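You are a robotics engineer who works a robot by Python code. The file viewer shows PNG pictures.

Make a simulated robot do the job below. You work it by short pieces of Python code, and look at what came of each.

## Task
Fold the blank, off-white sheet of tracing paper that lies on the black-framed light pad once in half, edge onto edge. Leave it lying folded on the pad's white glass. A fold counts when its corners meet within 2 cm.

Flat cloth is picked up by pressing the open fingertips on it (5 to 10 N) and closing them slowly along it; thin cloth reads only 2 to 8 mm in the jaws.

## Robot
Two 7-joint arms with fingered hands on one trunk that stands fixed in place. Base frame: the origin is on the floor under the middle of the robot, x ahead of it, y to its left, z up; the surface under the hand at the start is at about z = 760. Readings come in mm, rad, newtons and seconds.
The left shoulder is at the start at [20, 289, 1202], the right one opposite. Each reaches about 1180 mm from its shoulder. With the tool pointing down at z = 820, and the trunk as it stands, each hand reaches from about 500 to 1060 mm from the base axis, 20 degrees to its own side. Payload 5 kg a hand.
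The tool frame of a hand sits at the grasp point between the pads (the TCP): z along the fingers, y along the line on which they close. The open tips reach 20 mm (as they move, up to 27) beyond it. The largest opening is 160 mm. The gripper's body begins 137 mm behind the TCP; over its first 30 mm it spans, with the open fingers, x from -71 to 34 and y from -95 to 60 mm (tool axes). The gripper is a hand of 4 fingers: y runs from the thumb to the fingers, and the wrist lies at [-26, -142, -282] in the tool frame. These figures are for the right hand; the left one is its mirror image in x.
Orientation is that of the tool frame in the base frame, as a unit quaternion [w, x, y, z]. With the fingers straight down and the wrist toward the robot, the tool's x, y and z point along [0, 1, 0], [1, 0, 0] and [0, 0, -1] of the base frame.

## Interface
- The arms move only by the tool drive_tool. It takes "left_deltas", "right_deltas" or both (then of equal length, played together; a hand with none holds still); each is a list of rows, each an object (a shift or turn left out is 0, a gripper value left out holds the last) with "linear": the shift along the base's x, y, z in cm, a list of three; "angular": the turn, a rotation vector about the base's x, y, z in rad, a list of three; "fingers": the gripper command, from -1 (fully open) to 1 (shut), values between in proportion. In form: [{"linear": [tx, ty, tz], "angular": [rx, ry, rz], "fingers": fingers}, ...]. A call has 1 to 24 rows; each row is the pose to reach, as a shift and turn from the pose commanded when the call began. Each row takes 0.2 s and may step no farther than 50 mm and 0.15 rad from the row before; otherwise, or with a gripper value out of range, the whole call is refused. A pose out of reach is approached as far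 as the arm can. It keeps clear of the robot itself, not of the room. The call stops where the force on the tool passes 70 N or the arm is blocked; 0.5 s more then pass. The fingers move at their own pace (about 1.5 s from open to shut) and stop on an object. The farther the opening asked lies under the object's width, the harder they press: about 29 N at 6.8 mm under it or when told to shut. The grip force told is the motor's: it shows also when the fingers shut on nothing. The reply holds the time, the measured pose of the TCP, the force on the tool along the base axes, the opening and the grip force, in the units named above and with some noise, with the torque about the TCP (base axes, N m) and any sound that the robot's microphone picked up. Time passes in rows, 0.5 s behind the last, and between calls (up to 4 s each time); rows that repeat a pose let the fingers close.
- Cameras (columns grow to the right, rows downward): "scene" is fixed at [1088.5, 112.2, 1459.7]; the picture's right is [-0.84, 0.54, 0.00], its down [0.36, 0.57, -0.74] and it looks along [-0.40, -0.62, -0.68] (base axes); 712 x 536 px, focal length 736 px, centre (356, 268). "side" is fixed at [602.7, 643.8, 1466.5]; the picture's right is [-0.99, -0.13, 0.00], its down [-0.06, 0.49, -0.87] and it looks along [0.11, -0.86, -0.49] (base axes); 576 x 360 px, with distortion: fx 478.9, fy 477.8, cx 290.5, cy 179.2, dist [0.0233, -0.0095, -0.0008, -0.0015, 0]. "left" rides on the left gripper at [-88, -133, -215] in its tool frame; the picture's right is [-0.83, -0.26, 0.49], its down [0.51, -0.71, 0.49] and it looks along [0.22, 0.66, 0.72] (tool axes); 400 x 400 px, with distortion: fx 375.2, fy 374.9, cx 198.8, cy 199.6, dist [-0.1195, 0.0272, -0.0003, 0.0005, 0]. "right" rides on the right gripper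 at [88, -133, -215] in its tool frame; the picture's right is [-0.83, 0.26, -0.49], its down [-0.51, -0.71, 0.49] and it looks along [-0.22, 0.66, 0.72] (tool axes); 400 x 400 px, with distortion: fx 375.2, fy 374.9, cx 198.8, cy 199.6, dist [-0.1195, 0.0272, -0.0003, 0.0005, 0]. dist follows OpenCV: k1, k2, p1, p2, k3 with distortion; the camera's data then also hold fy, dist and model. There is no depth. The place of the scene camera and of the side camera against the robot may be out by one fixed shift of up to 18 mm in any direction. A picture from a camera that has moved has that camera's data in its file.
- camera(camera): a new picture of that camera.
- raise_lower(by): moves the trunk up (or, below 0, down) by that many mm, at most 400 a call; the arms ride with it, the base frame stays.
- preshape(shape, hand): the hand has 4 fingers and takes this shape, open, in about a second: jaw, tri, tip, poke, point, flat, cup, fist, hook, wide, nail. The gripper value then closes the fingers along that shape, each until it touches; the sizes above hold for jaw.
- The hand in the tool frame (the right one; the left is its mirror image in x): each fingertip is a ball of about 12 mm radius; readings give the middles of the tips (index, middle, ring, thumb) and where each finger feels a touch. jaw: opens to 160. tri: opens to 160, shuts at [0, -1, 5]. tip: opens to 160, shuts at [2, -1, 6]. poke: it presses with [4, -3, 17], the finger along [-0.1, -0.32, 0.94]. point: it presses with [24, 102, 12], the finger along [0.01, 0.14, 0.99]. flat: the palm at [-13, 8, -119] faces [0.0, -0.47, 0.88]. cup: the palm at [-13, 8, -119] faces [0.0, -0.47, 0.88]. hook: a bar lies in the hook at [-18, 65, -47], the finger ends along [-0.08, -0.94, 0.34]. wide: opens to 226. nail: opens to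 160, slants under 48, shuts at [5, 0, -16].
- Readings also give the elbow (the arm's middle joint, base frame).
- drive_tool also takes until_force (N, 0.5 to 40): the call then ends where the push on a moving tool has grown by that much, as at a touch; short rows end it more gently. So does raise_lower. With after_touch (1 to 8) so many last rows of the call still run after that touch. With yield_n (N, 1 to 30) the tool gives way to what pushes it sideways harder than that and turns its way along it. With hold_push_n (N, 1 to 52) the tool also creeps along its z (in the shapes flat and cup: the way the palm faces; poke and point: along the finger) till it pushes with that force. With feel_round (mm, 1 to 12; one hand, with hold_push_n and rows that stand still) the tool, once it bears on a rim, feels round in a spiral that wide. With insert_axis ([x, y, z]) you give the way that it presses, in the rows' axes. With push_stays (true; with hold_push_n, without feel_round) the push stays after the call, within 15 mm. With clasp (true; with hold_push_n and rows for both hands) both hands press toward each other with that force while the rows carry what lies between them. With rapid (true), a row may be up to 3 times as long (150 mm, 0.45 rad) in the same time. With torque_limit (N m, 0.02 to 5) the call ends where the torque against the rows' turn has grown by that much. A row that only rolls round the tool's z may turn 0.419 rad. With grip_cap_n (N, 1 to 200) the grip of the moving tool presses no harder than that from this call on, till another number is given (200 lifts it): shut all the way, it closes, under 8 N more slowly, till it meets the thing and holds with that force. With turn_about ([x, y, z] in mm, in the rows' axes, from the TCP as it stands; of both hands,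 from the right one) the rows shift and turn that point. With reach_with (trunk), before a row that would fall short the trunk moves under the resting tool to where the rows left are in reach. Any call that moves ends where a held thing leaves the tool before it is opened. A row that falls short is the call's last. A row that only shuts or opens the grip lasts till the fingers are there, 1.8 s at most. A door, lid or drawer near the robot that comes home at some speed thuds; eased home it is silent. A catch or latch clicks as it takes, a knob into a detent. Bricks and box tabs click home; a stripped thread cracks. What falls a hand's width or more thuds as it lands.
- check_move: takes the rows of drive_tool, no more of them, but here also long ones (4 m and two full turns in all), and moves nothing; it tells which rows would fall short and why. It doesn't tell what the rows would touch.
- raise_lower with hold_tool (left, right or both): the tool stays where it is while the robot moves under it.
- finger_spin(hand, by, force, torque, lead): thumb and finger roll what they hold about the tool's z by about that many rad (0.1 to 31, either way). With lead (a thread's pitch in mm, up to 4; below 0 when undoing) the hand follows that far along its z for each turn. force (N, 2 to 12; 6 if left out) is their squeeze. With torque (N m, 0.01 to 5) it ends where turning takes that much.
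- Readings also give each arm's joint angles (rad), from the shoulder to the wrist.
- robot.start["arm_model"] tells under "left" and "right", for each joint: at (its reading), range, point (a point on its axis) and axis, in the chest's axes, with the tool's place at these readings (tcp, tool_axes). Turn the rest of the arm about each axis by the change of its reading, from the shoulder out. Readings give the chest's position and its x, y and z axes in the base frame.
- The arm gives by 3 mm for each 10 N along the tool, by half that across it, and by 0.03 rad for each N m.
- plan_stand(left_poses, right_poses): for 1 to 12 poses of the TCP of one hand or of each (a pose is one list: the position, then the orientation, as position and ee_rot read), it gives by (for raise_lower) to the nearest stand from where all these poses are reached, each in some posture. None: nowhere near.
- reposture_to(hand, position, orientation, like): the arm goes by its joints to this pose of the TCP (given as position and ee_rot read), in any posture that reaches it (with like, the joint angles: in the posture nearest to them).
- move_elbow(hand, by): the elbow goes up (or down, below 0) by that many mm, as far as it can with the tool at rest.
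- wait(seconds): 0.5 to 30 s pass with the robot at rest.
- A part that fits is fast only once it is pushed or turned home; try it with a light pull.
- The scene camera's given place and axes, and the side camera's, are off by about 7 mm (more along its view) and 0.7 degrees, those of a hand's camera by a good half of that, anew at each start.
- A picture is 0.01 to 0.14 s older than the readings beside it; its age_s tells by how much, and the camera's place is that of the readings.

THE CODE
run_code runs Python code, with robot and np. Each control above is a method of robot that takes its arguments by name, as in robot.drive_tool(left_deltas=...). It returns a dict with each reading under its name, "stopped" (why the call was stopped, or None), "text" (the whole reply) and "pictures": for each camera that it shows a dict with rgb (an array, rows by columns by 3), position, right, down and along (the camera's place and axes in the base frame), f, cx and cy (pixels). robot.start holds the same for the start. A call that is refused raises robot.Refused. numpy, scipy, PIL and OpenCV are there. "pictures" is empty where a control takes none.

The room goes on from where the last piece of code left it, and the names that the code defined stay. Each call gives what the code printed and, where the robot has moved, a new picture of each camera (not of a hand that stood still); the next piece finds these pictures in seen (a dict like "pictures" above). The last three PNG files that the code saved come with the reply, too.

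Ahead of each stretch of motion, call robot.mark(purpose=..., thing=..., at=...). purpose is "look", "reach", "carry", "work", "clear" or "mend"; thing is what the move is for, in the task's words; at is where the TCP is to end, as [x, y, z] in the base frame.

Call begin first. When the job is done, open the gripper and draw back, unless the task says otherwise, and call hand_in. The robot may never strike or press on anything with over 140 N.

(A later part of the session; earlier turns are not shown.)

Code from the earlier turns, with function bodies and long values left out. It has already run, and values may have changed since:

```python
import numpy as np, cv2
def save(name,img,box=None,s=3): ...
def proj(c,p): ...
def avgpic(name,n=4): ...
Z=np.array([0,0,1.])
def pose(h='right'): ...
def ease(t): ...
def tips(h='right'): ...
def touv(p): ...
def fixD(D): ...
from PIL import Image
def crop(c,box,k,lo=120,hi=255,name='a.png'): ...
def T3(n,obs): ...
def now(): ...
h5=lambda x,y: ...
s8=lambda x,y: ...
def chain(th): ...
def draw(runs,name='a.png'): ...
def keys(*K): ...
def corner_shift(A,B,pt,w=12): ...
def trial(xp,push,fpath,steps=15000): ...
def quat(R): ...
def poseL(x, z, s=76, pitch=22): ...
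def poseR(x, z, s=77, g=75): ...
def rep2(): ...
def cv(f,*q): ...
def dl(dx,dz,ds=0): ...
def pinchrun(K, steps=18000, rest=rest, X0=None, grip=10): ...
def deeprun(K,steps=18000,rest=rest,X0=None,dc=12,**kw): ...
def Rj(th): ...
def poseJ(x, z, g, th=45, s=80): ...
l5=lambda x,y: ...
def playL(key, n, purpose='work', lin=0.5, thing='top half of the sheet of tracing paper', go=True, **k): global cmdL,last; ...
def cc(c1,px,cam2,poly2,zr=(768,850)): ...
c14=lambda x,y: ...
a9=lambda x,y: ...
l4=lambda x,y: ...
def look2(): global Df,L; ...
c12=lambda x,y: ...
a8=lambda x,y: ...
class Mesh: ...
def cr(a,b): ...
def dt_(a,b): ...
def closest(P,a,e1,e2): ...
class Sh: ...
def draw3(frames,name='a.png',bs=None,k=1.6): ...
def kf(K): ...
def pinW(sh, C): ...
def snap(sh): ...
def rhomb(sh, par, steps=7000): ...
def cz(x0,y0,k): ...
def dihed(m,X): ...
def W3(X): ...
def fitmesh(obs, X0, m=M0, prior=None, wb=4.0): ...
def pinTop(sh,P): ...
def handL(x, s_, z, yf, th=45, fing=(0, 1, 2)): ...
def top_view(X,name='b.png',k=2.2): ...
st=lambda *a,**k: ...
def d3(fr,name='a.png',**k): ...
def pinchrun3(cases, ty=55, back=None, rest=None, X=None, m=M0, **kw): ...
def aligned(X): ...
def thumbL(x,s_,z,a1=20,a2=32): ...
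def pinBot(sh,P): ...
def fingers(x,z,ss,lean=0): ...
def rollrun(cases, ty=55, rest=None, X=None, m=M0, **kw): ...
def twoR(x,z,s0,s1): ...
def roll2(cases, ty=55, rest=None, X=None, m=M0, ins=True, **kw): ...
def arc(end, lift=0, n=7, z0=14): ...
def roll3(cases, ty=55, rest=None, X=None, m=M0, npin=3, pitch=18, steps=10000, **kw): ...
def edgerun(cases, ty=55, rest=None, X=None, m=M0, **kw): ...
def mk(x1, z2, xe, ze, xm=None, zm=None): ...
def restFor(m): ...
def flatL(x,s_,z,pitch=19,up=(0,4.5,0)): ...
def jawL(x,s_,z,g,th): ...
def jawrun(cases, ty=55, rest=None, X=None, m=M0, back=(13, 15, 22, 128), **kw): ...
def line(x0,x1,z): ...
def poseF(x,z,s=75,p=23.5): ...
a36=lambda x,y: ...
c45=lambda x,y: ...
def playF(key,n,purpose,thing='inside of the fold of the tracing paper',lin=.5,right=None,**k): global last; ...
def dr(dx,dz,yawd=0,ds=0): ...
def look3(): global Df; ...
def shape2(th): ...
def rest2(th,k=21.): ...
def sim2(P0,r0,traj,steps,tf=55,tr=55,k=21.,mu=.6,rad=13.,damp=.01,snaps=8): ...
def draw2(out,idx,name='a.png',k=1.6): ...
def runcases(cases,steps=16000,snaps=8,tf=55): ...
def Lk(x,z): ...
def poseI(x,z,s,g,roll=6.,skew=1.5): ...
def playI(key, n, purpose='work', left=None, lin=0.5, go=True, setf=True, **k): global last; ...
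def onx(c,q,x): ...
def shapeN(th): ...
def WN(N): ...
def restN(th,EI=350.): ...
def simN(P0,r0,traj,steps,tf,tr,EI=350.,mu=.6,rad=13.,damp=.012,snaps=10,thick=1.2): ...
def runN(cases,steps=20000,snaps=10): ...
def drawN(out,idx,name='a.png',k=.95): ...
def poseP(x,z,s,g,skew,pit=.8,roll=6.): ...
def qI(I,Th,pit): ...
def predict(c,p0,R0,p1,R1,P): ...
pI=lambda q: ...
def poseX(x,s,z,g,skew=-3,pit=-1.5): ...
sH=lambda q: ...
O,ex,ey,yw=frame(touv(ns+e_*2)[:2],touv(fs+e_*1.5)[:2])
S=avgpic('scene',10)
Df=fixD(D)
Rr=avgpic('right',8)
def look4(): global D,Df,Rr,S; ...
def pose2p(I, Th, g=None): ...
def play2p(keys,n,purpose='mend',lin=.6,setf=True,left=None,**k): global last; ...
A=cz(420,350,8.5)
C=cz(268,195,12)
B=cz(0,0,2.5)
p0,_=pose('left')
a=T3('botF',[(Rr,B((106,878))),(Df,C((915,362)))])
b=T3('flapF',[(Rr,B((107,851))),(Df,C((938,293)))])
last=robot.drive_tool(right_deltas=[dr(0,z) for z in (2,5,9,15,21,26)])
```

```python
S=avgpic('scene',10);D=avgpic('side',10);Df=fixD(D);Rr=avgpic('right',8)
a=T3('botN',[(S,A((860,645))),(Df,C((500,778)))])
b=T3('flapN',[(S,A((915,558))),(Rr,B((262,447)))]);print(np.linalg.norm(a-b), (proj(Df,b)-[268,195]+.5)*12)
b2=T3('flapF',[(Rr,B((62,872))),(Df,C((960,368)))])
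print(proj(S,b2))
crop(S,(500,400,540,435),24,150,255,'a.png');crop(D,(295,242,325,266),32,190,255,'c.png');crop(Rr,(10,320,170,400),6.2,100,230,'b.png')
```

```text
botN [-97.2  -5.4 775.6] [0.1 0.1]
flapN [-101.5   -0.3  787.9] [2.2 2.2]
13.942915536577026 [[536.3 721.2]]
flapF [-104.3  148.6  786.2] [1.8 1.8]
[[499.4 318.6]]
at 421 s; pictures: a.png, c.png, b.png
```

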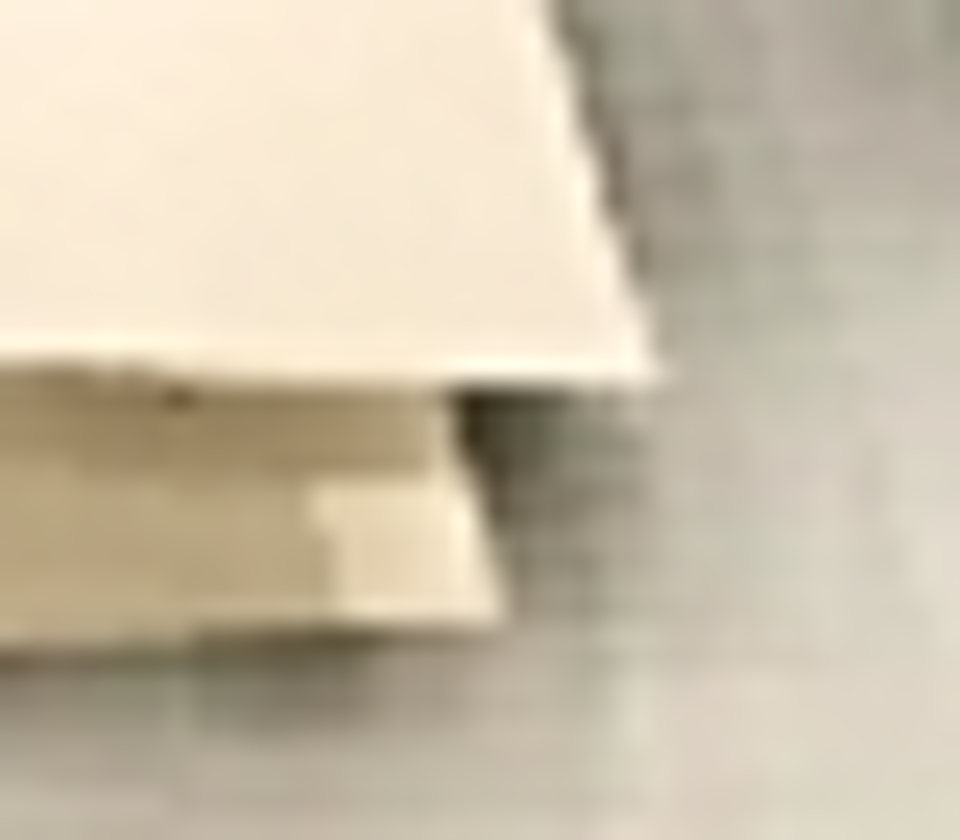

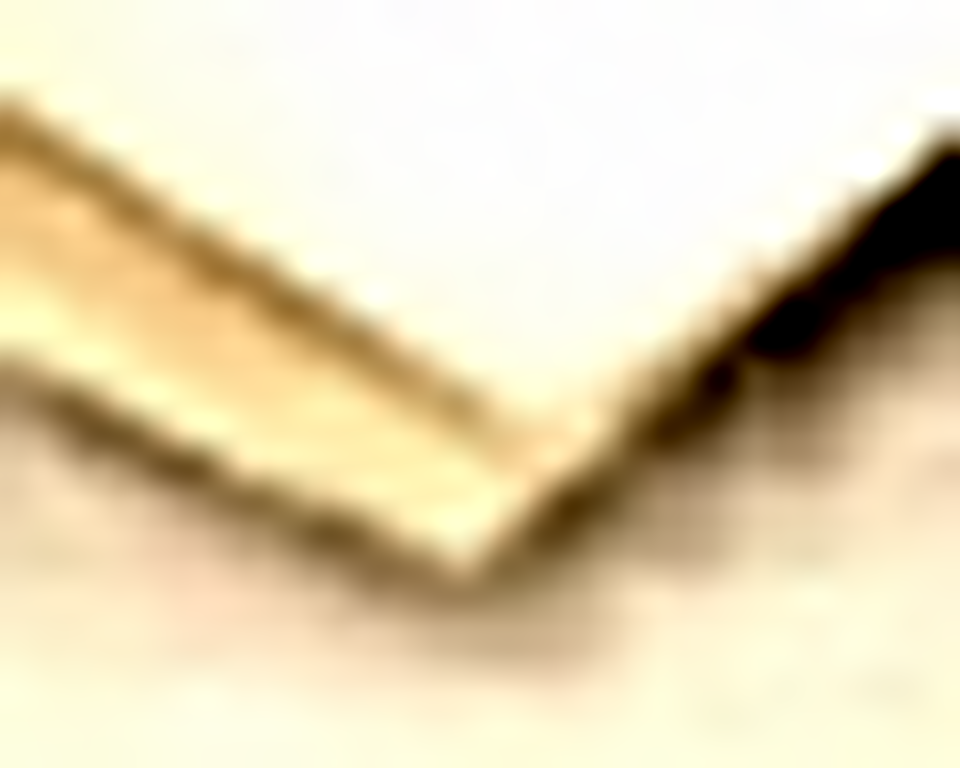

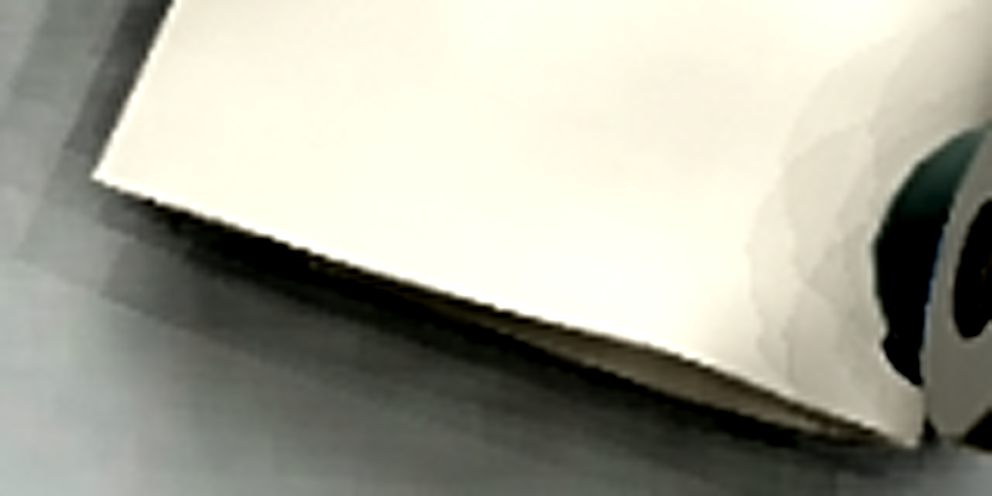

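```python
b=T3('flapN',[(S,cz(500,400,24)((665,382))),(Df,cz(295,242,32)((560,470)))]);a=T3('botN',[(S,cz(500,400,24)((512,622))),(Df,cz(295,242,32)((465,580)))]);print(np.linalg.norm(a-b))
n=10
rr=[];ll=[]
for i in range(1,n+1):
    t=ease(i/n);r=dr(0,45*(1-(1-t)**2),0,165*t**1.3);rr.append(r);ll.append(dl(-12*t,47*t,2*t))
robot.mark(purpose='clear',thing='folded tracing paper',at=(pose()[0]+ey*165+Z*45).tolist())
print(robot.check_move(right_deltas=rr,left_deltas=ll)['text'][:300])
last=robot.drive_tool(right_deltas=rr,left_deltas=ll);rep2()
S=avgpic('scene',8);D=avgpic('side',8);Df=fixD(D);Rr=avgpic('right',8);L=avgpic('left',8)
save('a.png',S['rgb'].astype(np.uint8),(400,290,560,450),6);save('b.png',Rr['rgb'].astype(np.uint8),None,2.5);save('c.png',L['rgb'].astype(np.uint8),None,2.5)
```

```text
flapN [-103.3   -2.   786.8] [1.5 1.5]
botN [-97.2  -5.6 775.4] [0.5 0.5]
13.391159376179223
every row is in reach
left fingertips at the last pose, as now bent (base frame): [[559.0, -274.0, 837.0], [593.0, -249.0, 837.0], [599.0, -207.0, 839.0], [474.0, -279.0, 844.0]]
right fingertips at the last pose, as now bent (base frame): [[651.0, -401.0, 878.0], [675.0, -418.0, 879.0], [699.0, -43
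None 423.8 L [0.5, 0.2, -0.1] None R [0.1, -0.2, -1.3] None
[[-158.   114.6  837.9]
 [-141.3   77.   836.6]
 [-155.8   37.5  838.9]
 [-230.6  161.9  844.3]]
[[-17.  180.8 878. ]
 [-19.9 297.7 886.9]]
at 424 s; pictures: scene, right, left, side, a.png, b.png, c.png
```

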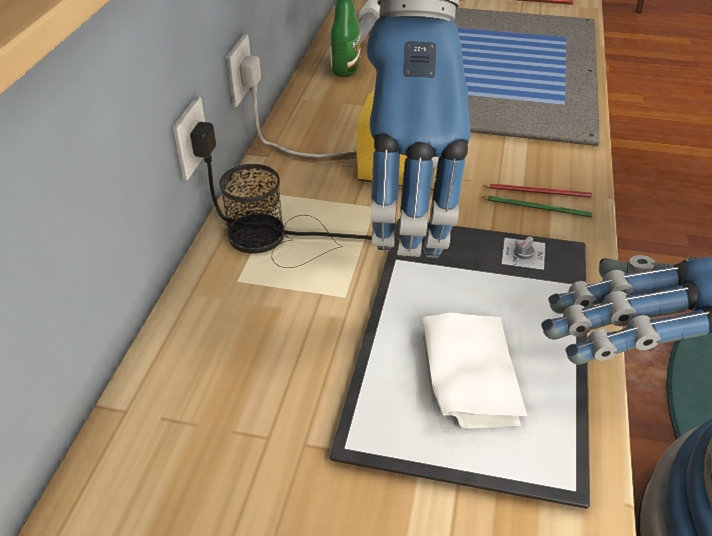

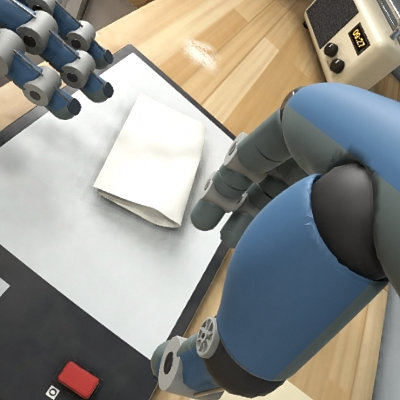

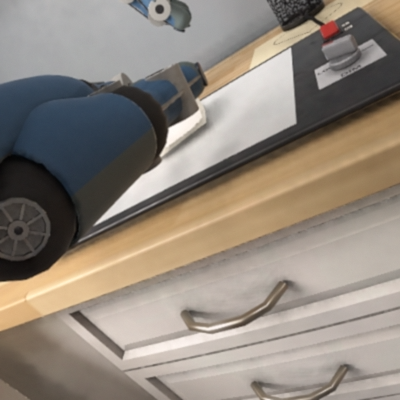

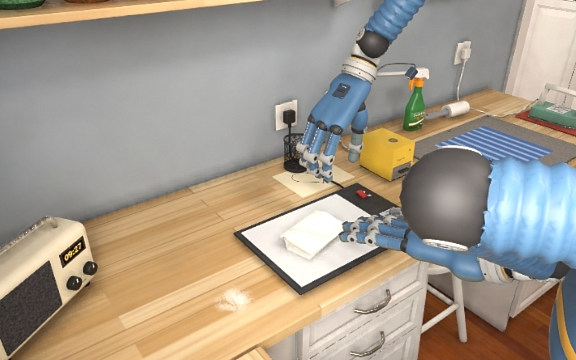

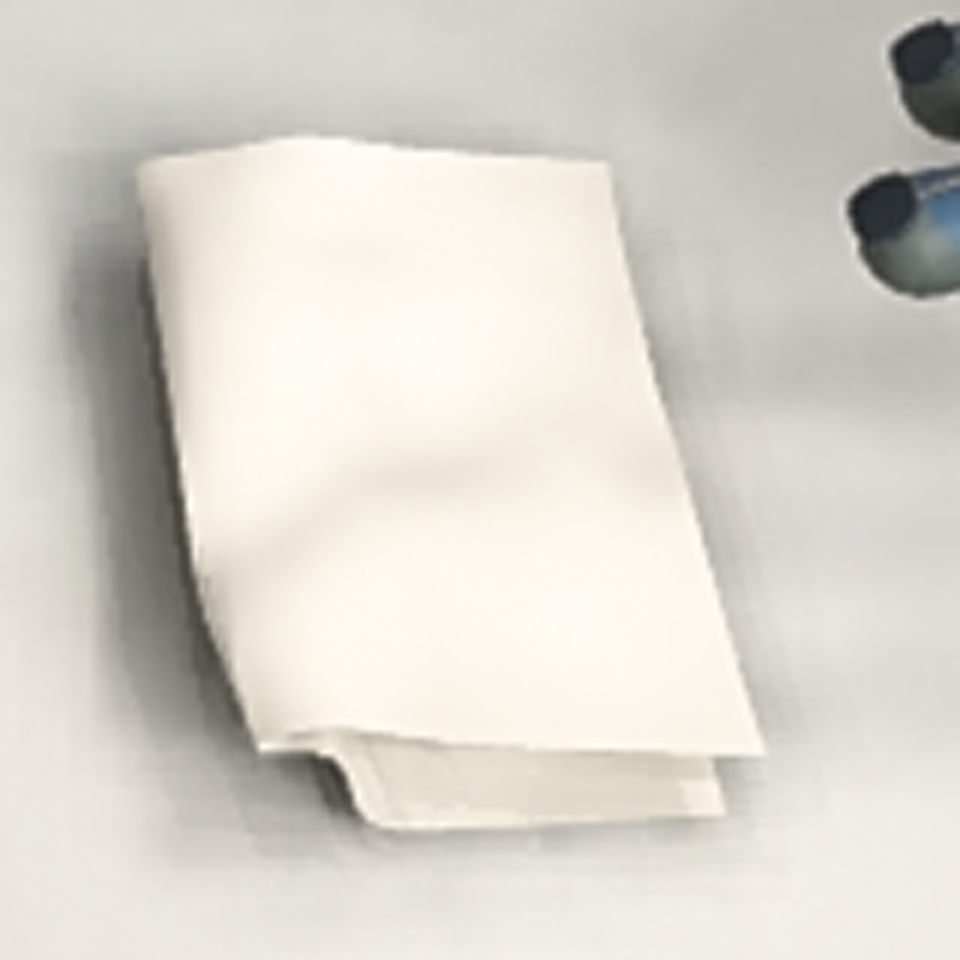

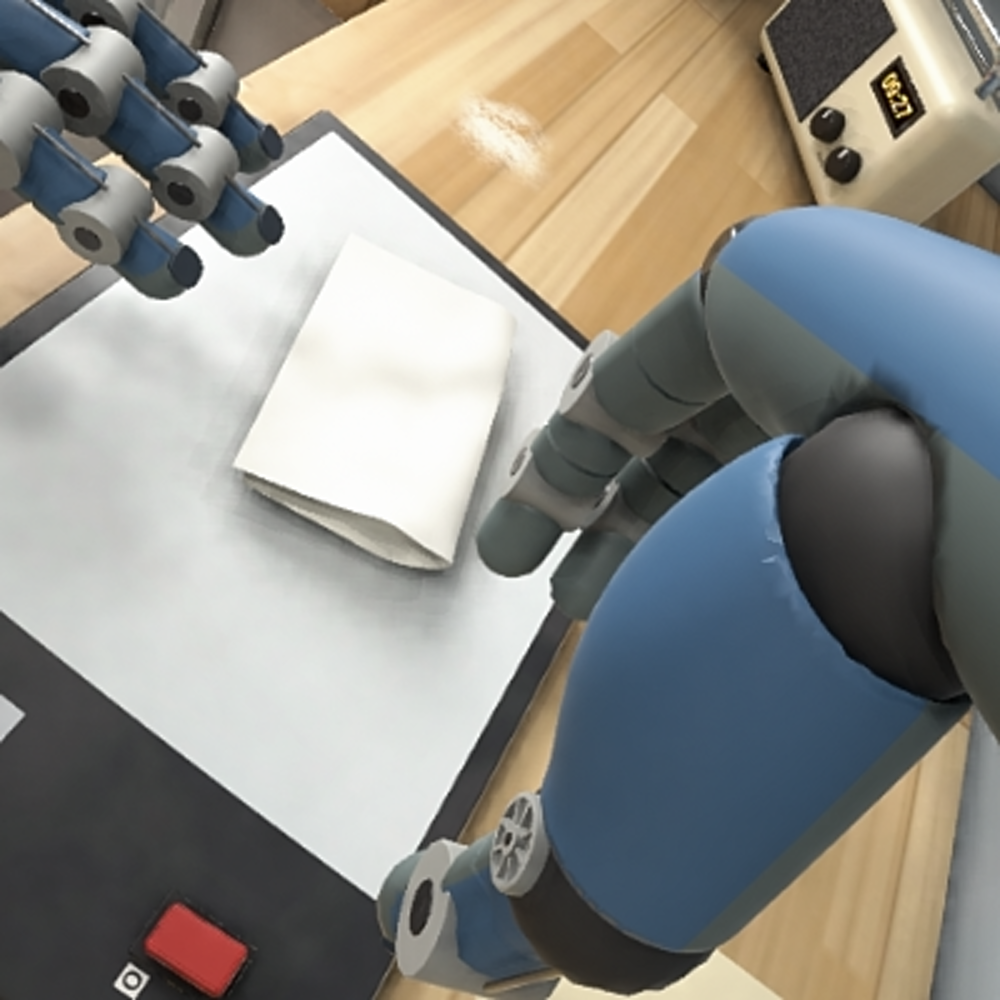

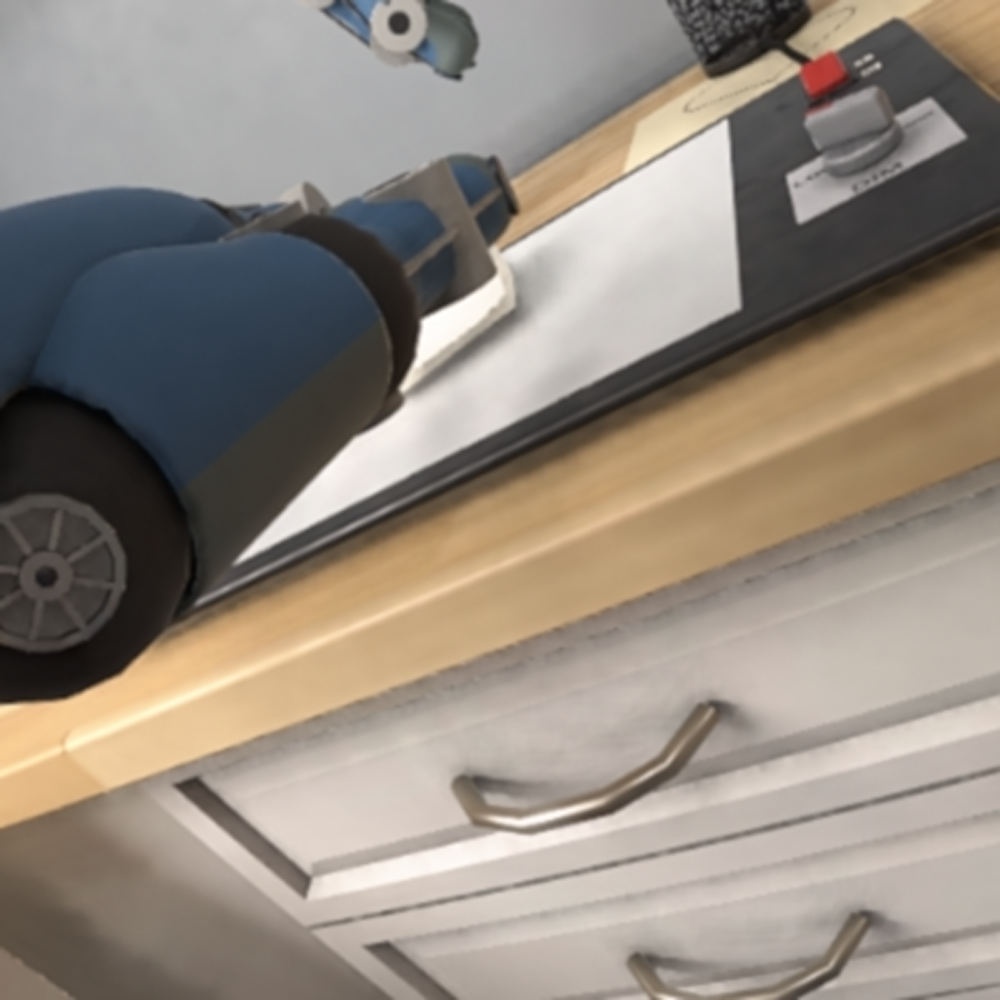

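```python
crop(Rr,(85,175,125,210),24,90,255,'b.png');crop(L,(180,95,220,135),24,120,255,'c.png');crop(D,(268,195,353,268),12,100,255,'a.png')
```

```text
at 424 s; pictures: b.png, c.png, a.png
```

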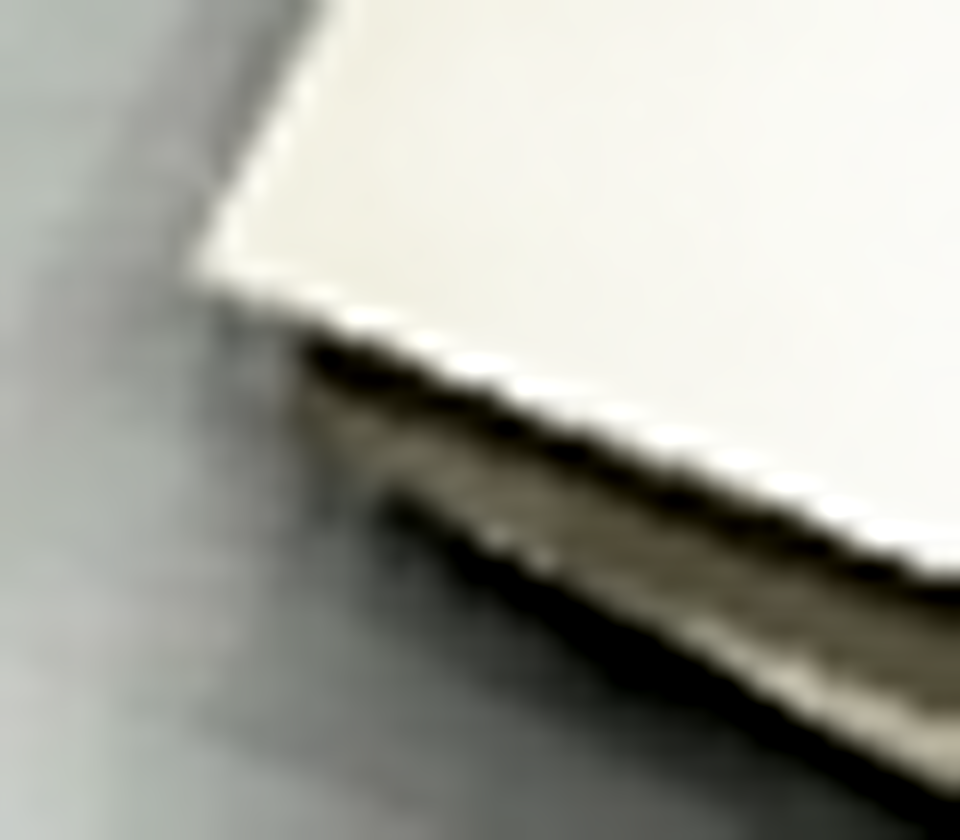

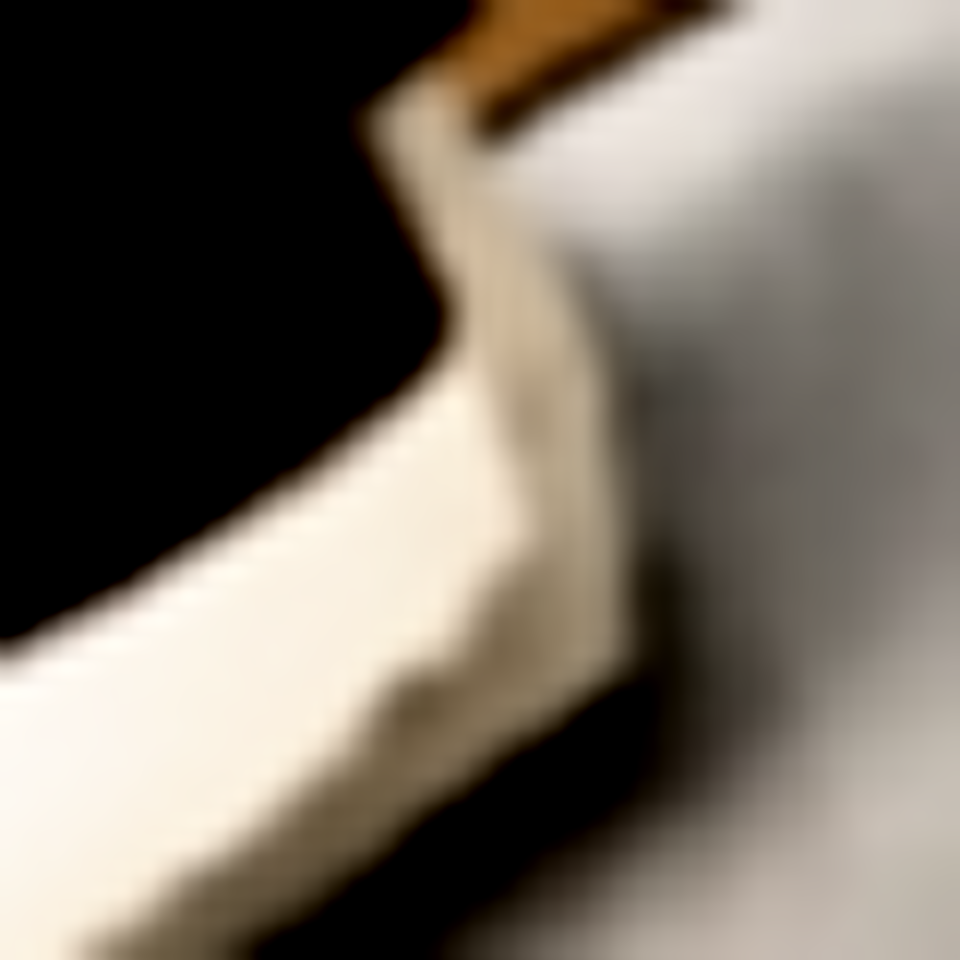

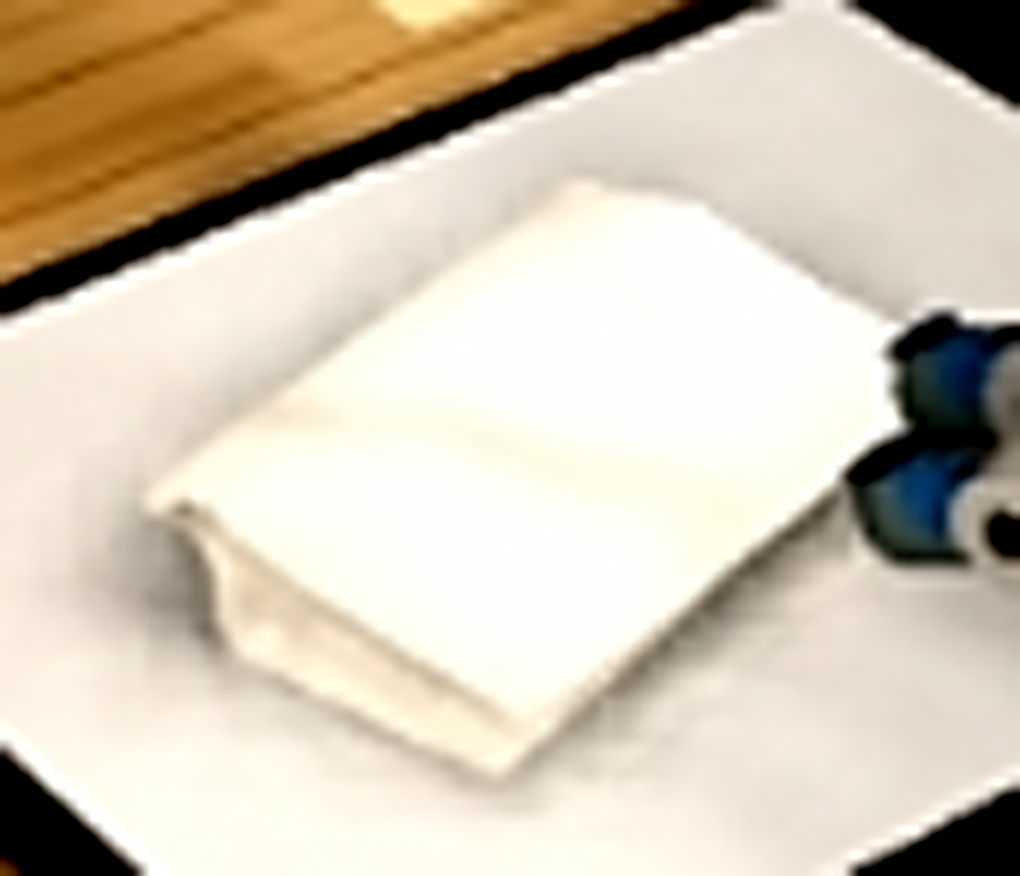

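```python
cR=cz(85,175,24);cL=cz(180,95,24);c6=cz(400,290,6)
fF=T3('flapF',[(Rr,cR((188,275))),(L,cL((537,525)))]);bF=T3('botF',[(Rr,cR((275,425))),(L,cL((636,660)))]);print('far',np.linalg.norm(fF-bF))
fF2=T3('flapF sc',[(Rr,cR((188,275))),(S,c6((610,163)))])
for n,a_,b_ in [('creaseF',(137,165),(451,566)),('hump',(310,137),(390,524)),('creaseN',(258,750),(516,318)),('flapN',(767,753),(351,234))]:
    p=T3(n,[(S,c6(a_)),(Rr,B(b_))]);print(touv(p))
print(touv(a),touv(b),touv(fF),touv(bF))
print(last['left_finger_gap'],last['right_finger_gap'],pose('left')[0],pose()[0])
print(robot.start['text'][:1200])
```

```text
flapF [-101.   144.7  786.5] [1.8 1.8]
botF [-94.6 144.  777.4] [1.6 1.6]
far 11.186500067294437
flapF sc [-103.6  148.4  790.1] [2.3 2.3]
creaseF [ -5.5 149.3 795.5] [0.7 0.7]
[210.9 746.2 795.5]
hump [-39.3 148.4 802.8] [2.3 2.3]
[202.4 713.4 802.8]
creaseN [ -7.5   0.  797. ] [1. 1.]
[353.8 702.8 797. ]
flapN [-100.4   -1.3  789.3] [3. 3.]
[329.2 613.2 789.3]
[334.3 615.  775.4] [329.1 610.2 786.8] [188.8 653.1 786.5] [191.2 659.1 777.4]
153.7 90.3 [ 460.7 -195.7  740.9] [ 626.5 -452.9  887.7]
t: 0.0
left_position: [795.4, -3.4, 1009.9]
left_ee_rot: [-0.001, 0.707, 0.708, 0.0]
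left_wrist_force: [0.2, 0.3, -0.9]
left_ft_torque: [-0.02, -0.01, -0.02]
left_finger_gap: 159.7
left_gripper_force: 0.0
left_shape: jaw
left_fingertips: [[-10.3, 91.9, 5.2], [18.6, 92.8, 6.5], [48.4, 92.7, 0.0], [-0.3, -93.1, 3.1]]
left_joint angles: [2.246, 0.143, 0.852, 1.548, 1.597, 0.852, -1.747]
left_elbow: [385.0, 327.5, 1466.2]
right_position: [506.0, -503.0, 959.9]
right_ee_rot: [-0.011, 0.709, 0.705, -0.007]
right_wrist_force: [0.2, 0.6, 0.5]
right_ft_torque: [0.01, -0.02, -0.02]
right_finger_gap: 159.4
right_gripper_force: 0.1
right_shape: jaw
right_fingertips: [[10.8, 91.0, 4.8], [-19.7, 91.8, 6.4], [-47.1, 93.5, 0.4], [0.4, -92.7, 3.4]]
right_joint angles: [2.998, 0.429, -0.52, 2.339, -0.965, 0.122, 0.314]
right_elbow: [106.0, -492.3, 1591.8]
trunk travel left (down, up): [-204.0, 486.0]
chest position: [31.0, -3.7, 1203.5]
chest axes: [[0.9997, 0.0001, -0.026], [0.0, 1.0, 0.0027], [0.026, -0.0027, 0.9997]]
at 424 s; pictures: none, as the robot has not moved
```

```python
n=8;f0=1-90.3/80
rr=[];ll=[]
for i in range(1,n+1):
    t=ease(i/n);r=dr(0,70*t,0,10*t);r['fingers']=float(f0+(-1-f0)*t);rr.append(r);l=dl(-30*t,90*t,0);ll.append(l)
ck=robot.check_move(right_deltas=rr,left_deltas=ll);print(ck['text'][:200])
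if ck['text'].startswith('every row'):
    robot.mark(purpose='clear',thing='folded tracing paper',at=(pose()[0]+ey*10+Z*70).tolist())
    last=robot.drive_tool(right_deltas=rr,left_deltas=ll);rep2()
S=avgpic('scene',8);D=avgpic('side',8);Df=fixD(D)
save('a.png',S['rgb'].astype(np.uint8),(400,290,560,450),6);crop(D,(268,195,353,268),12,100,255,'c.png')
Image.fromarray(np.hstack([robot.start['pictures']['scene']['rgb'],S['rgb'].astype(np.uint8)])).save('b.png')
```

```text
left hand would fall short: row 3, 4, 5, 6, 7, 8 (row 3: the arm would meet the robot's body; short by 4.0 mm and 0.0 rad; the last pose is in reach with the trunk moved by 150.0 mm; with reach_with t
at 424 s; pictures: scene, side, a.png, c.png, b.png
```

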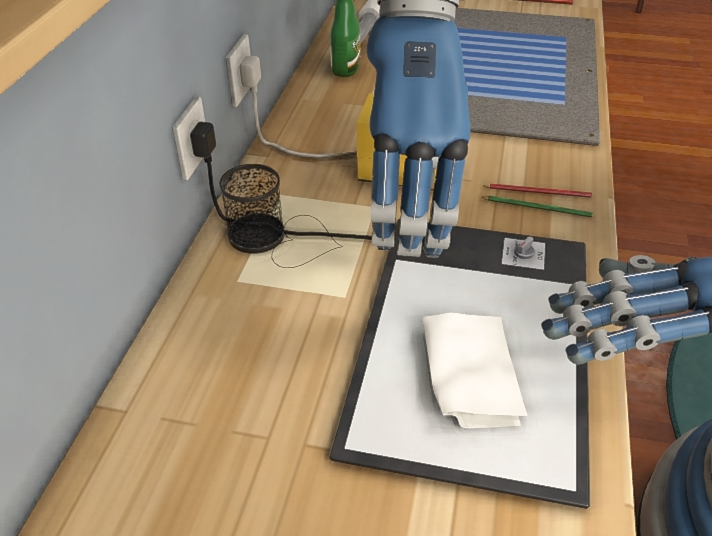

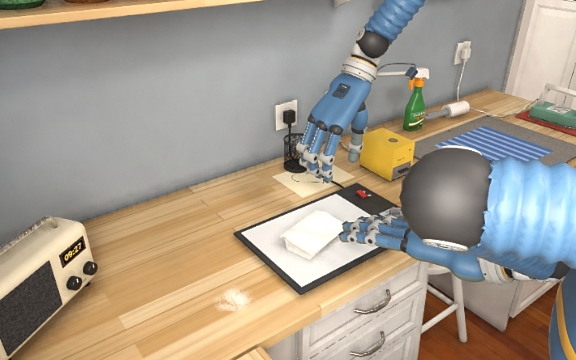

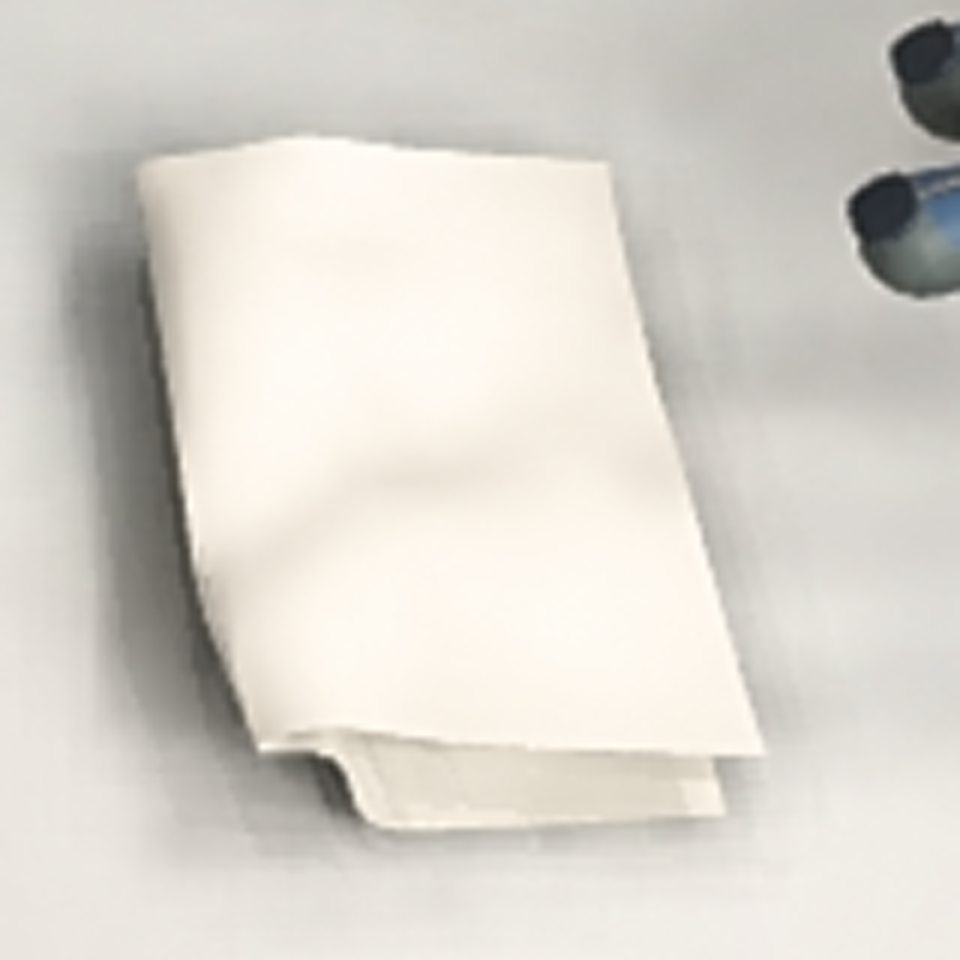

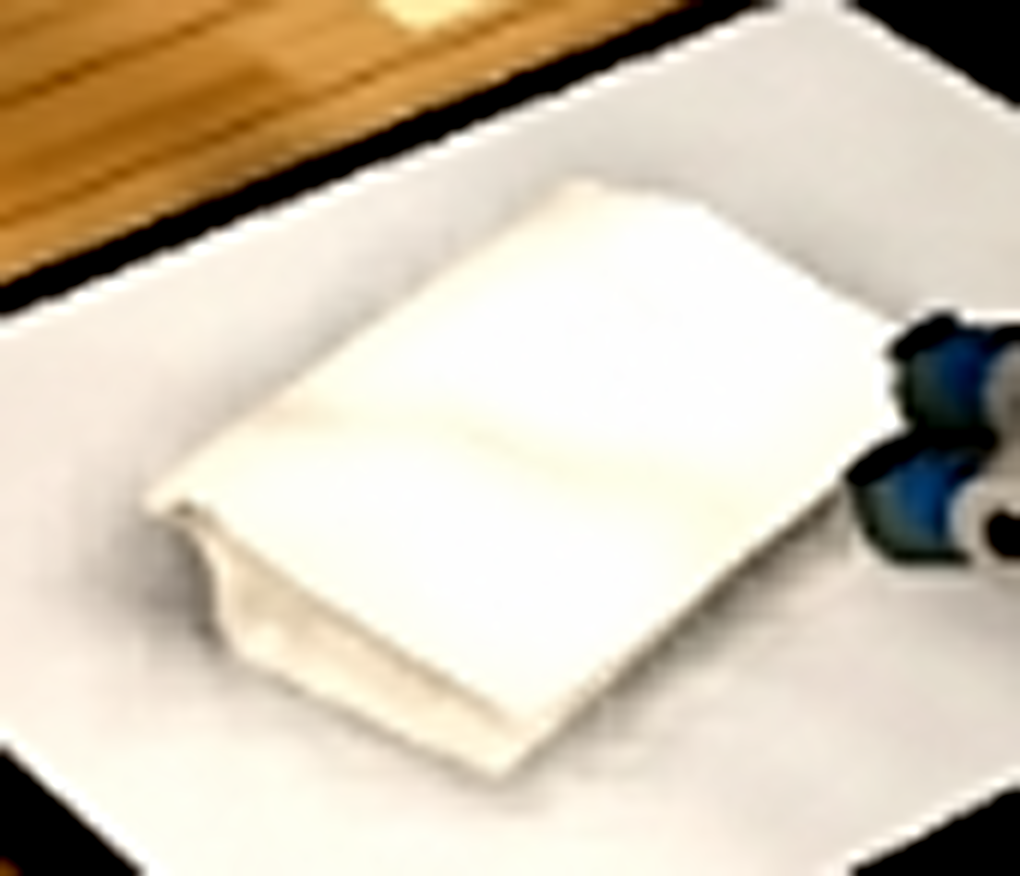

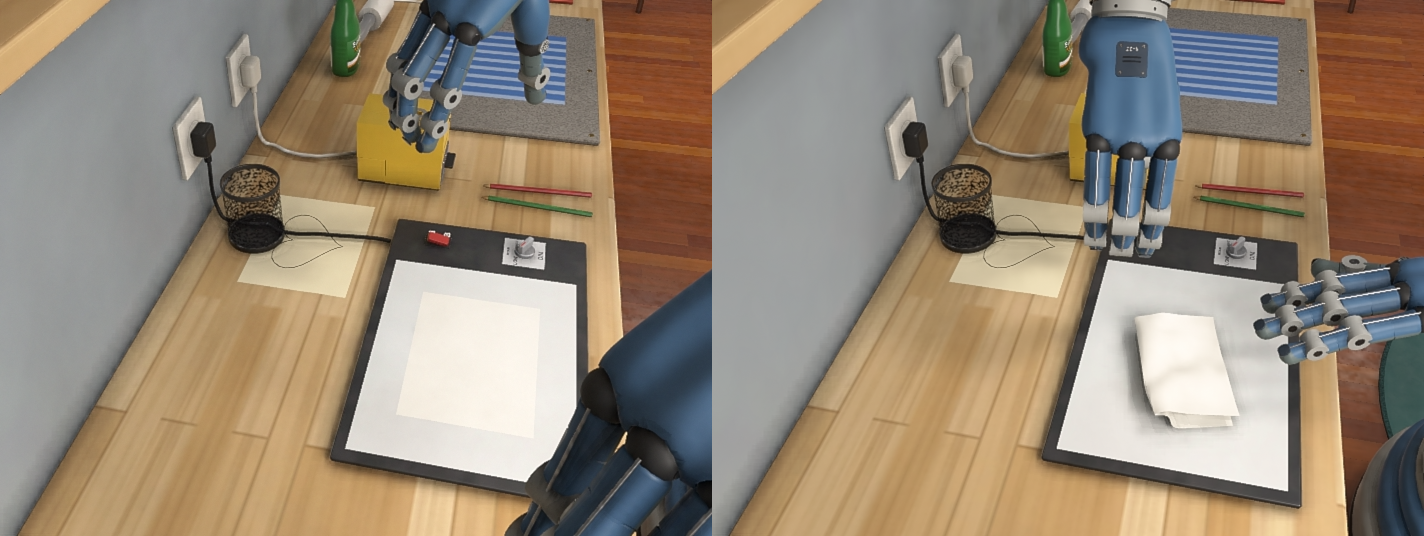

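```python
for dx,dz,ds in [(0,90,0),(0,90,-50),(10,100,-40),(0,90,-90),(20,110,0)]:
    ll=[dl(dx*ease(i/n),dz*ease(i/n),ds*ease(i/n)) for i in range(1,n+1)]
    print((dx,dz,ds),robot.check_move(right_deltas=rr,left_deltas=ll)['text'][:130])
print(last['left_elbow'],last['right_elbow'])
```

```text
(0, 90, 0) left hand would fall short: row 6, 7, 8 (row 6: the arm would meet the robot's body; short by 15.0 mm and 0.0 rad; the last pose i
(0, 90, -50) every row is in reach
left fingertips at the last pose, as now bent (base frame): [[583.0, -230.0, 927.0], [617.0, -206.0, 927.0],
(10, 100, -40) every row is in reach
left fingertips at the last pose, as now bent (base frame): [[587.0, -244.0, 937.0], [621.0, -219.0, 937.0],
(0, 90, -90) every row is in reach
left fingertips at the last pose, as now bent (base frame): [[603.0, -195.0, 927.0], [637.0, -171.0, 927.0],
(20, 110, 0) every row is in reach
left fingertips at the last pose, as now bent (base frame): [[577.0, -284.0, 947.0], [611.0, -259.0, 947.0],
[458.3, 190.1, 1199.2] [283.2, -484.9, 1510.7]
at 424 s; pictures: scene, side
```

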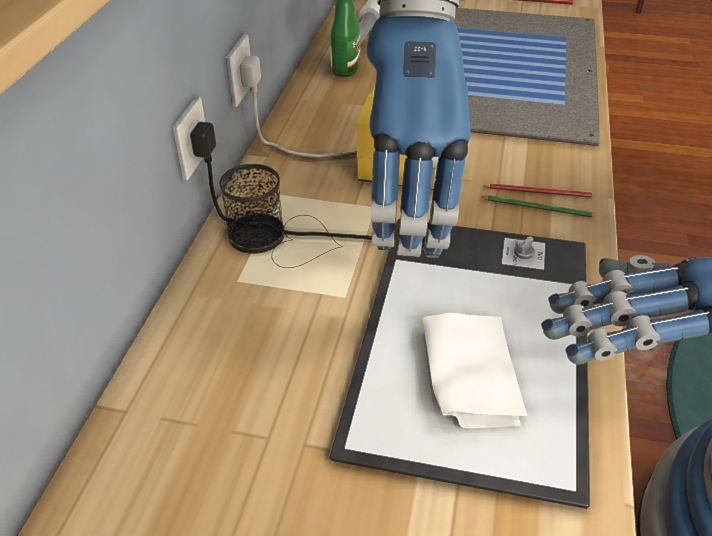

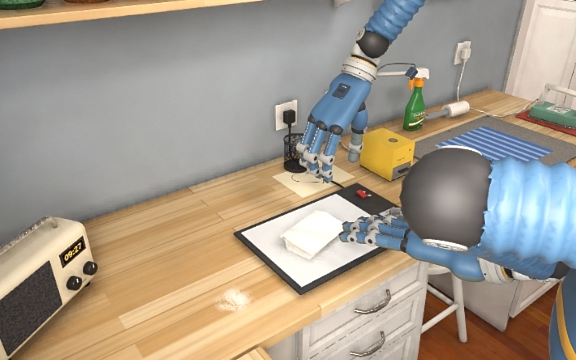

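```python
ll=[dl(0,90*ease(i/n),-90*ease(i/n)) for i in range(1,n+1)]
robot.mark(purpose='clear',thing='folded tracing paper',at=(pose('left')[0]-ey*90+Z*90).tolist())
last=robot.drive_tool(right_deltas=rr,left_deltas=ll);rep2();print(last['right_finger_gap'])
S=avgpic('scene',8);D=avgpic('side',8);Df=fixD(D);Rr=avgpic('right',6)
save('a.png',S['rgb'].astype(np.uint8),(400,290,560,450),6);save('b.png',Rr['rgb'].astype(np.uint8),None,2.5)
```

```text
None 426.5 L [0.6, -0.5, 0.3] None R [-0.1, -0.2, -0.8] None
[[-158.8   23.3  928.9]
 [-142.2  -14.3  927.6]
 [-156.7  -53.7  929.9]
 [-231.4   70.7  935.3]]
[[-14.2 161.6 944.6]
 [-22.9 345.8 959.9]]
158.9
at 427 s; pictures: scene, right, left, side, a.png, b.png
```

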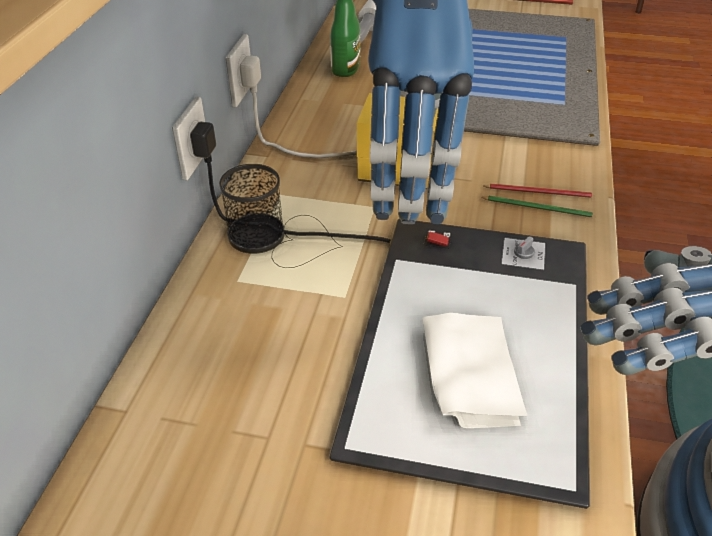

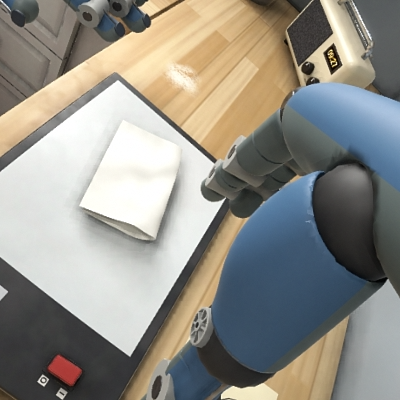

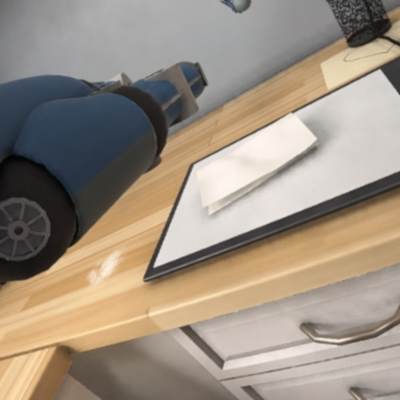

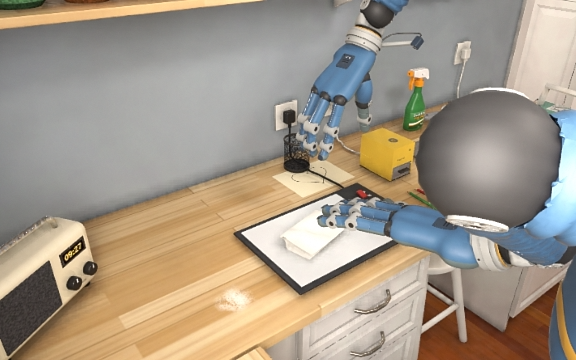

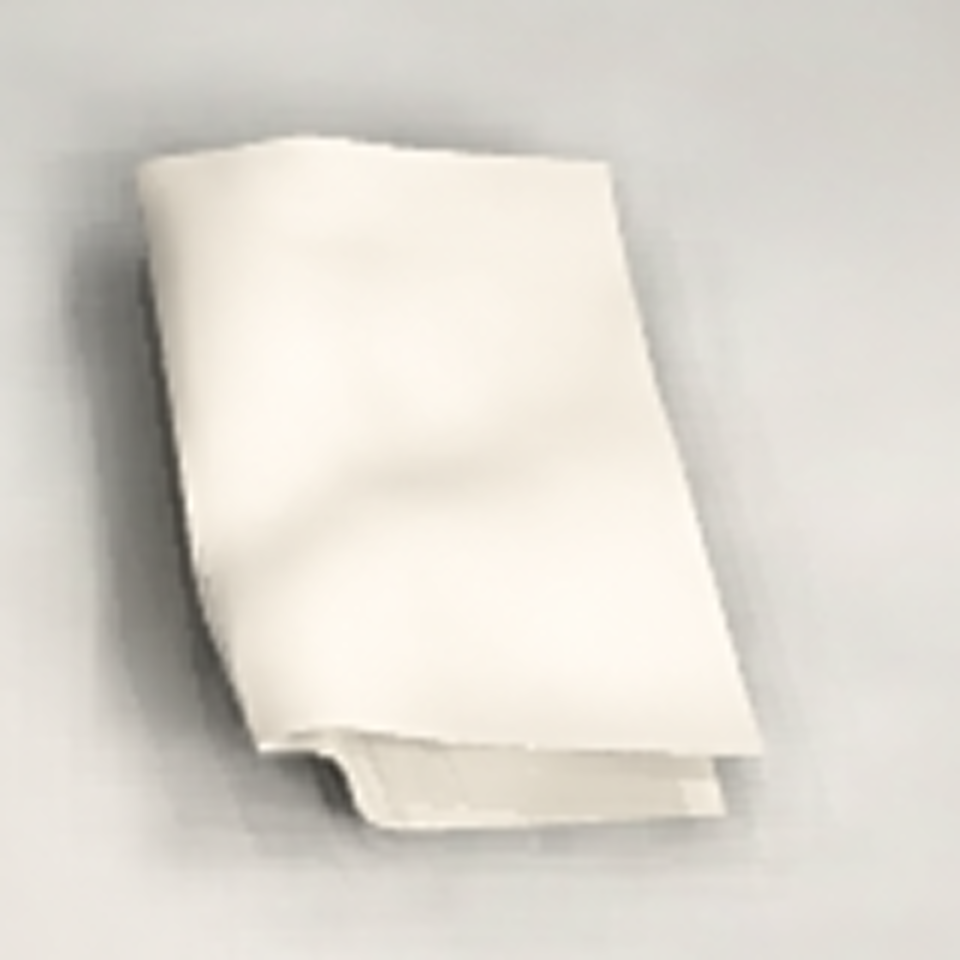

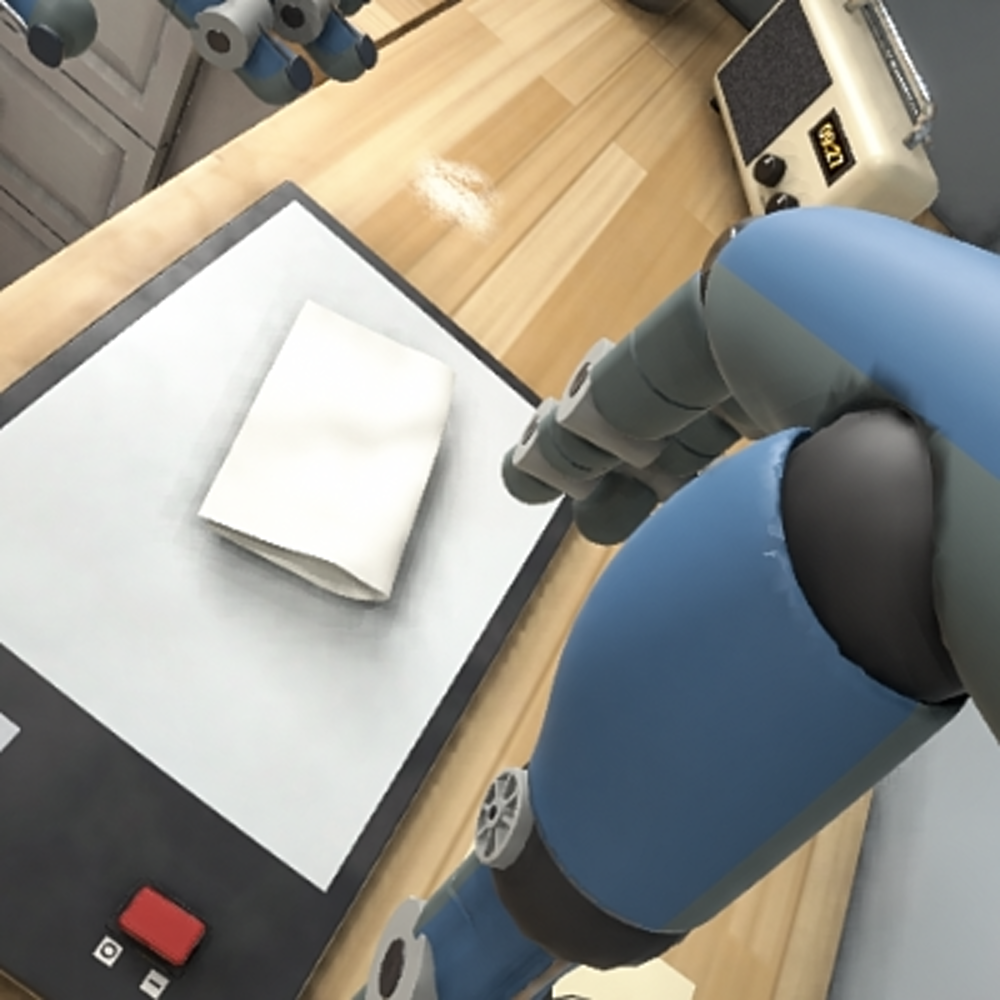

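```python
L=avgpic('left',10);crop(L,(185,100,330,225),7,130,255,'a.png');crop(L,(192,190,227,222),28,130,255,'b.png');crop(L,(298,125,333,157),28,130,255,'c.png')
```

```text
at 427 s; pictures: a.png, b.png, c.png
```

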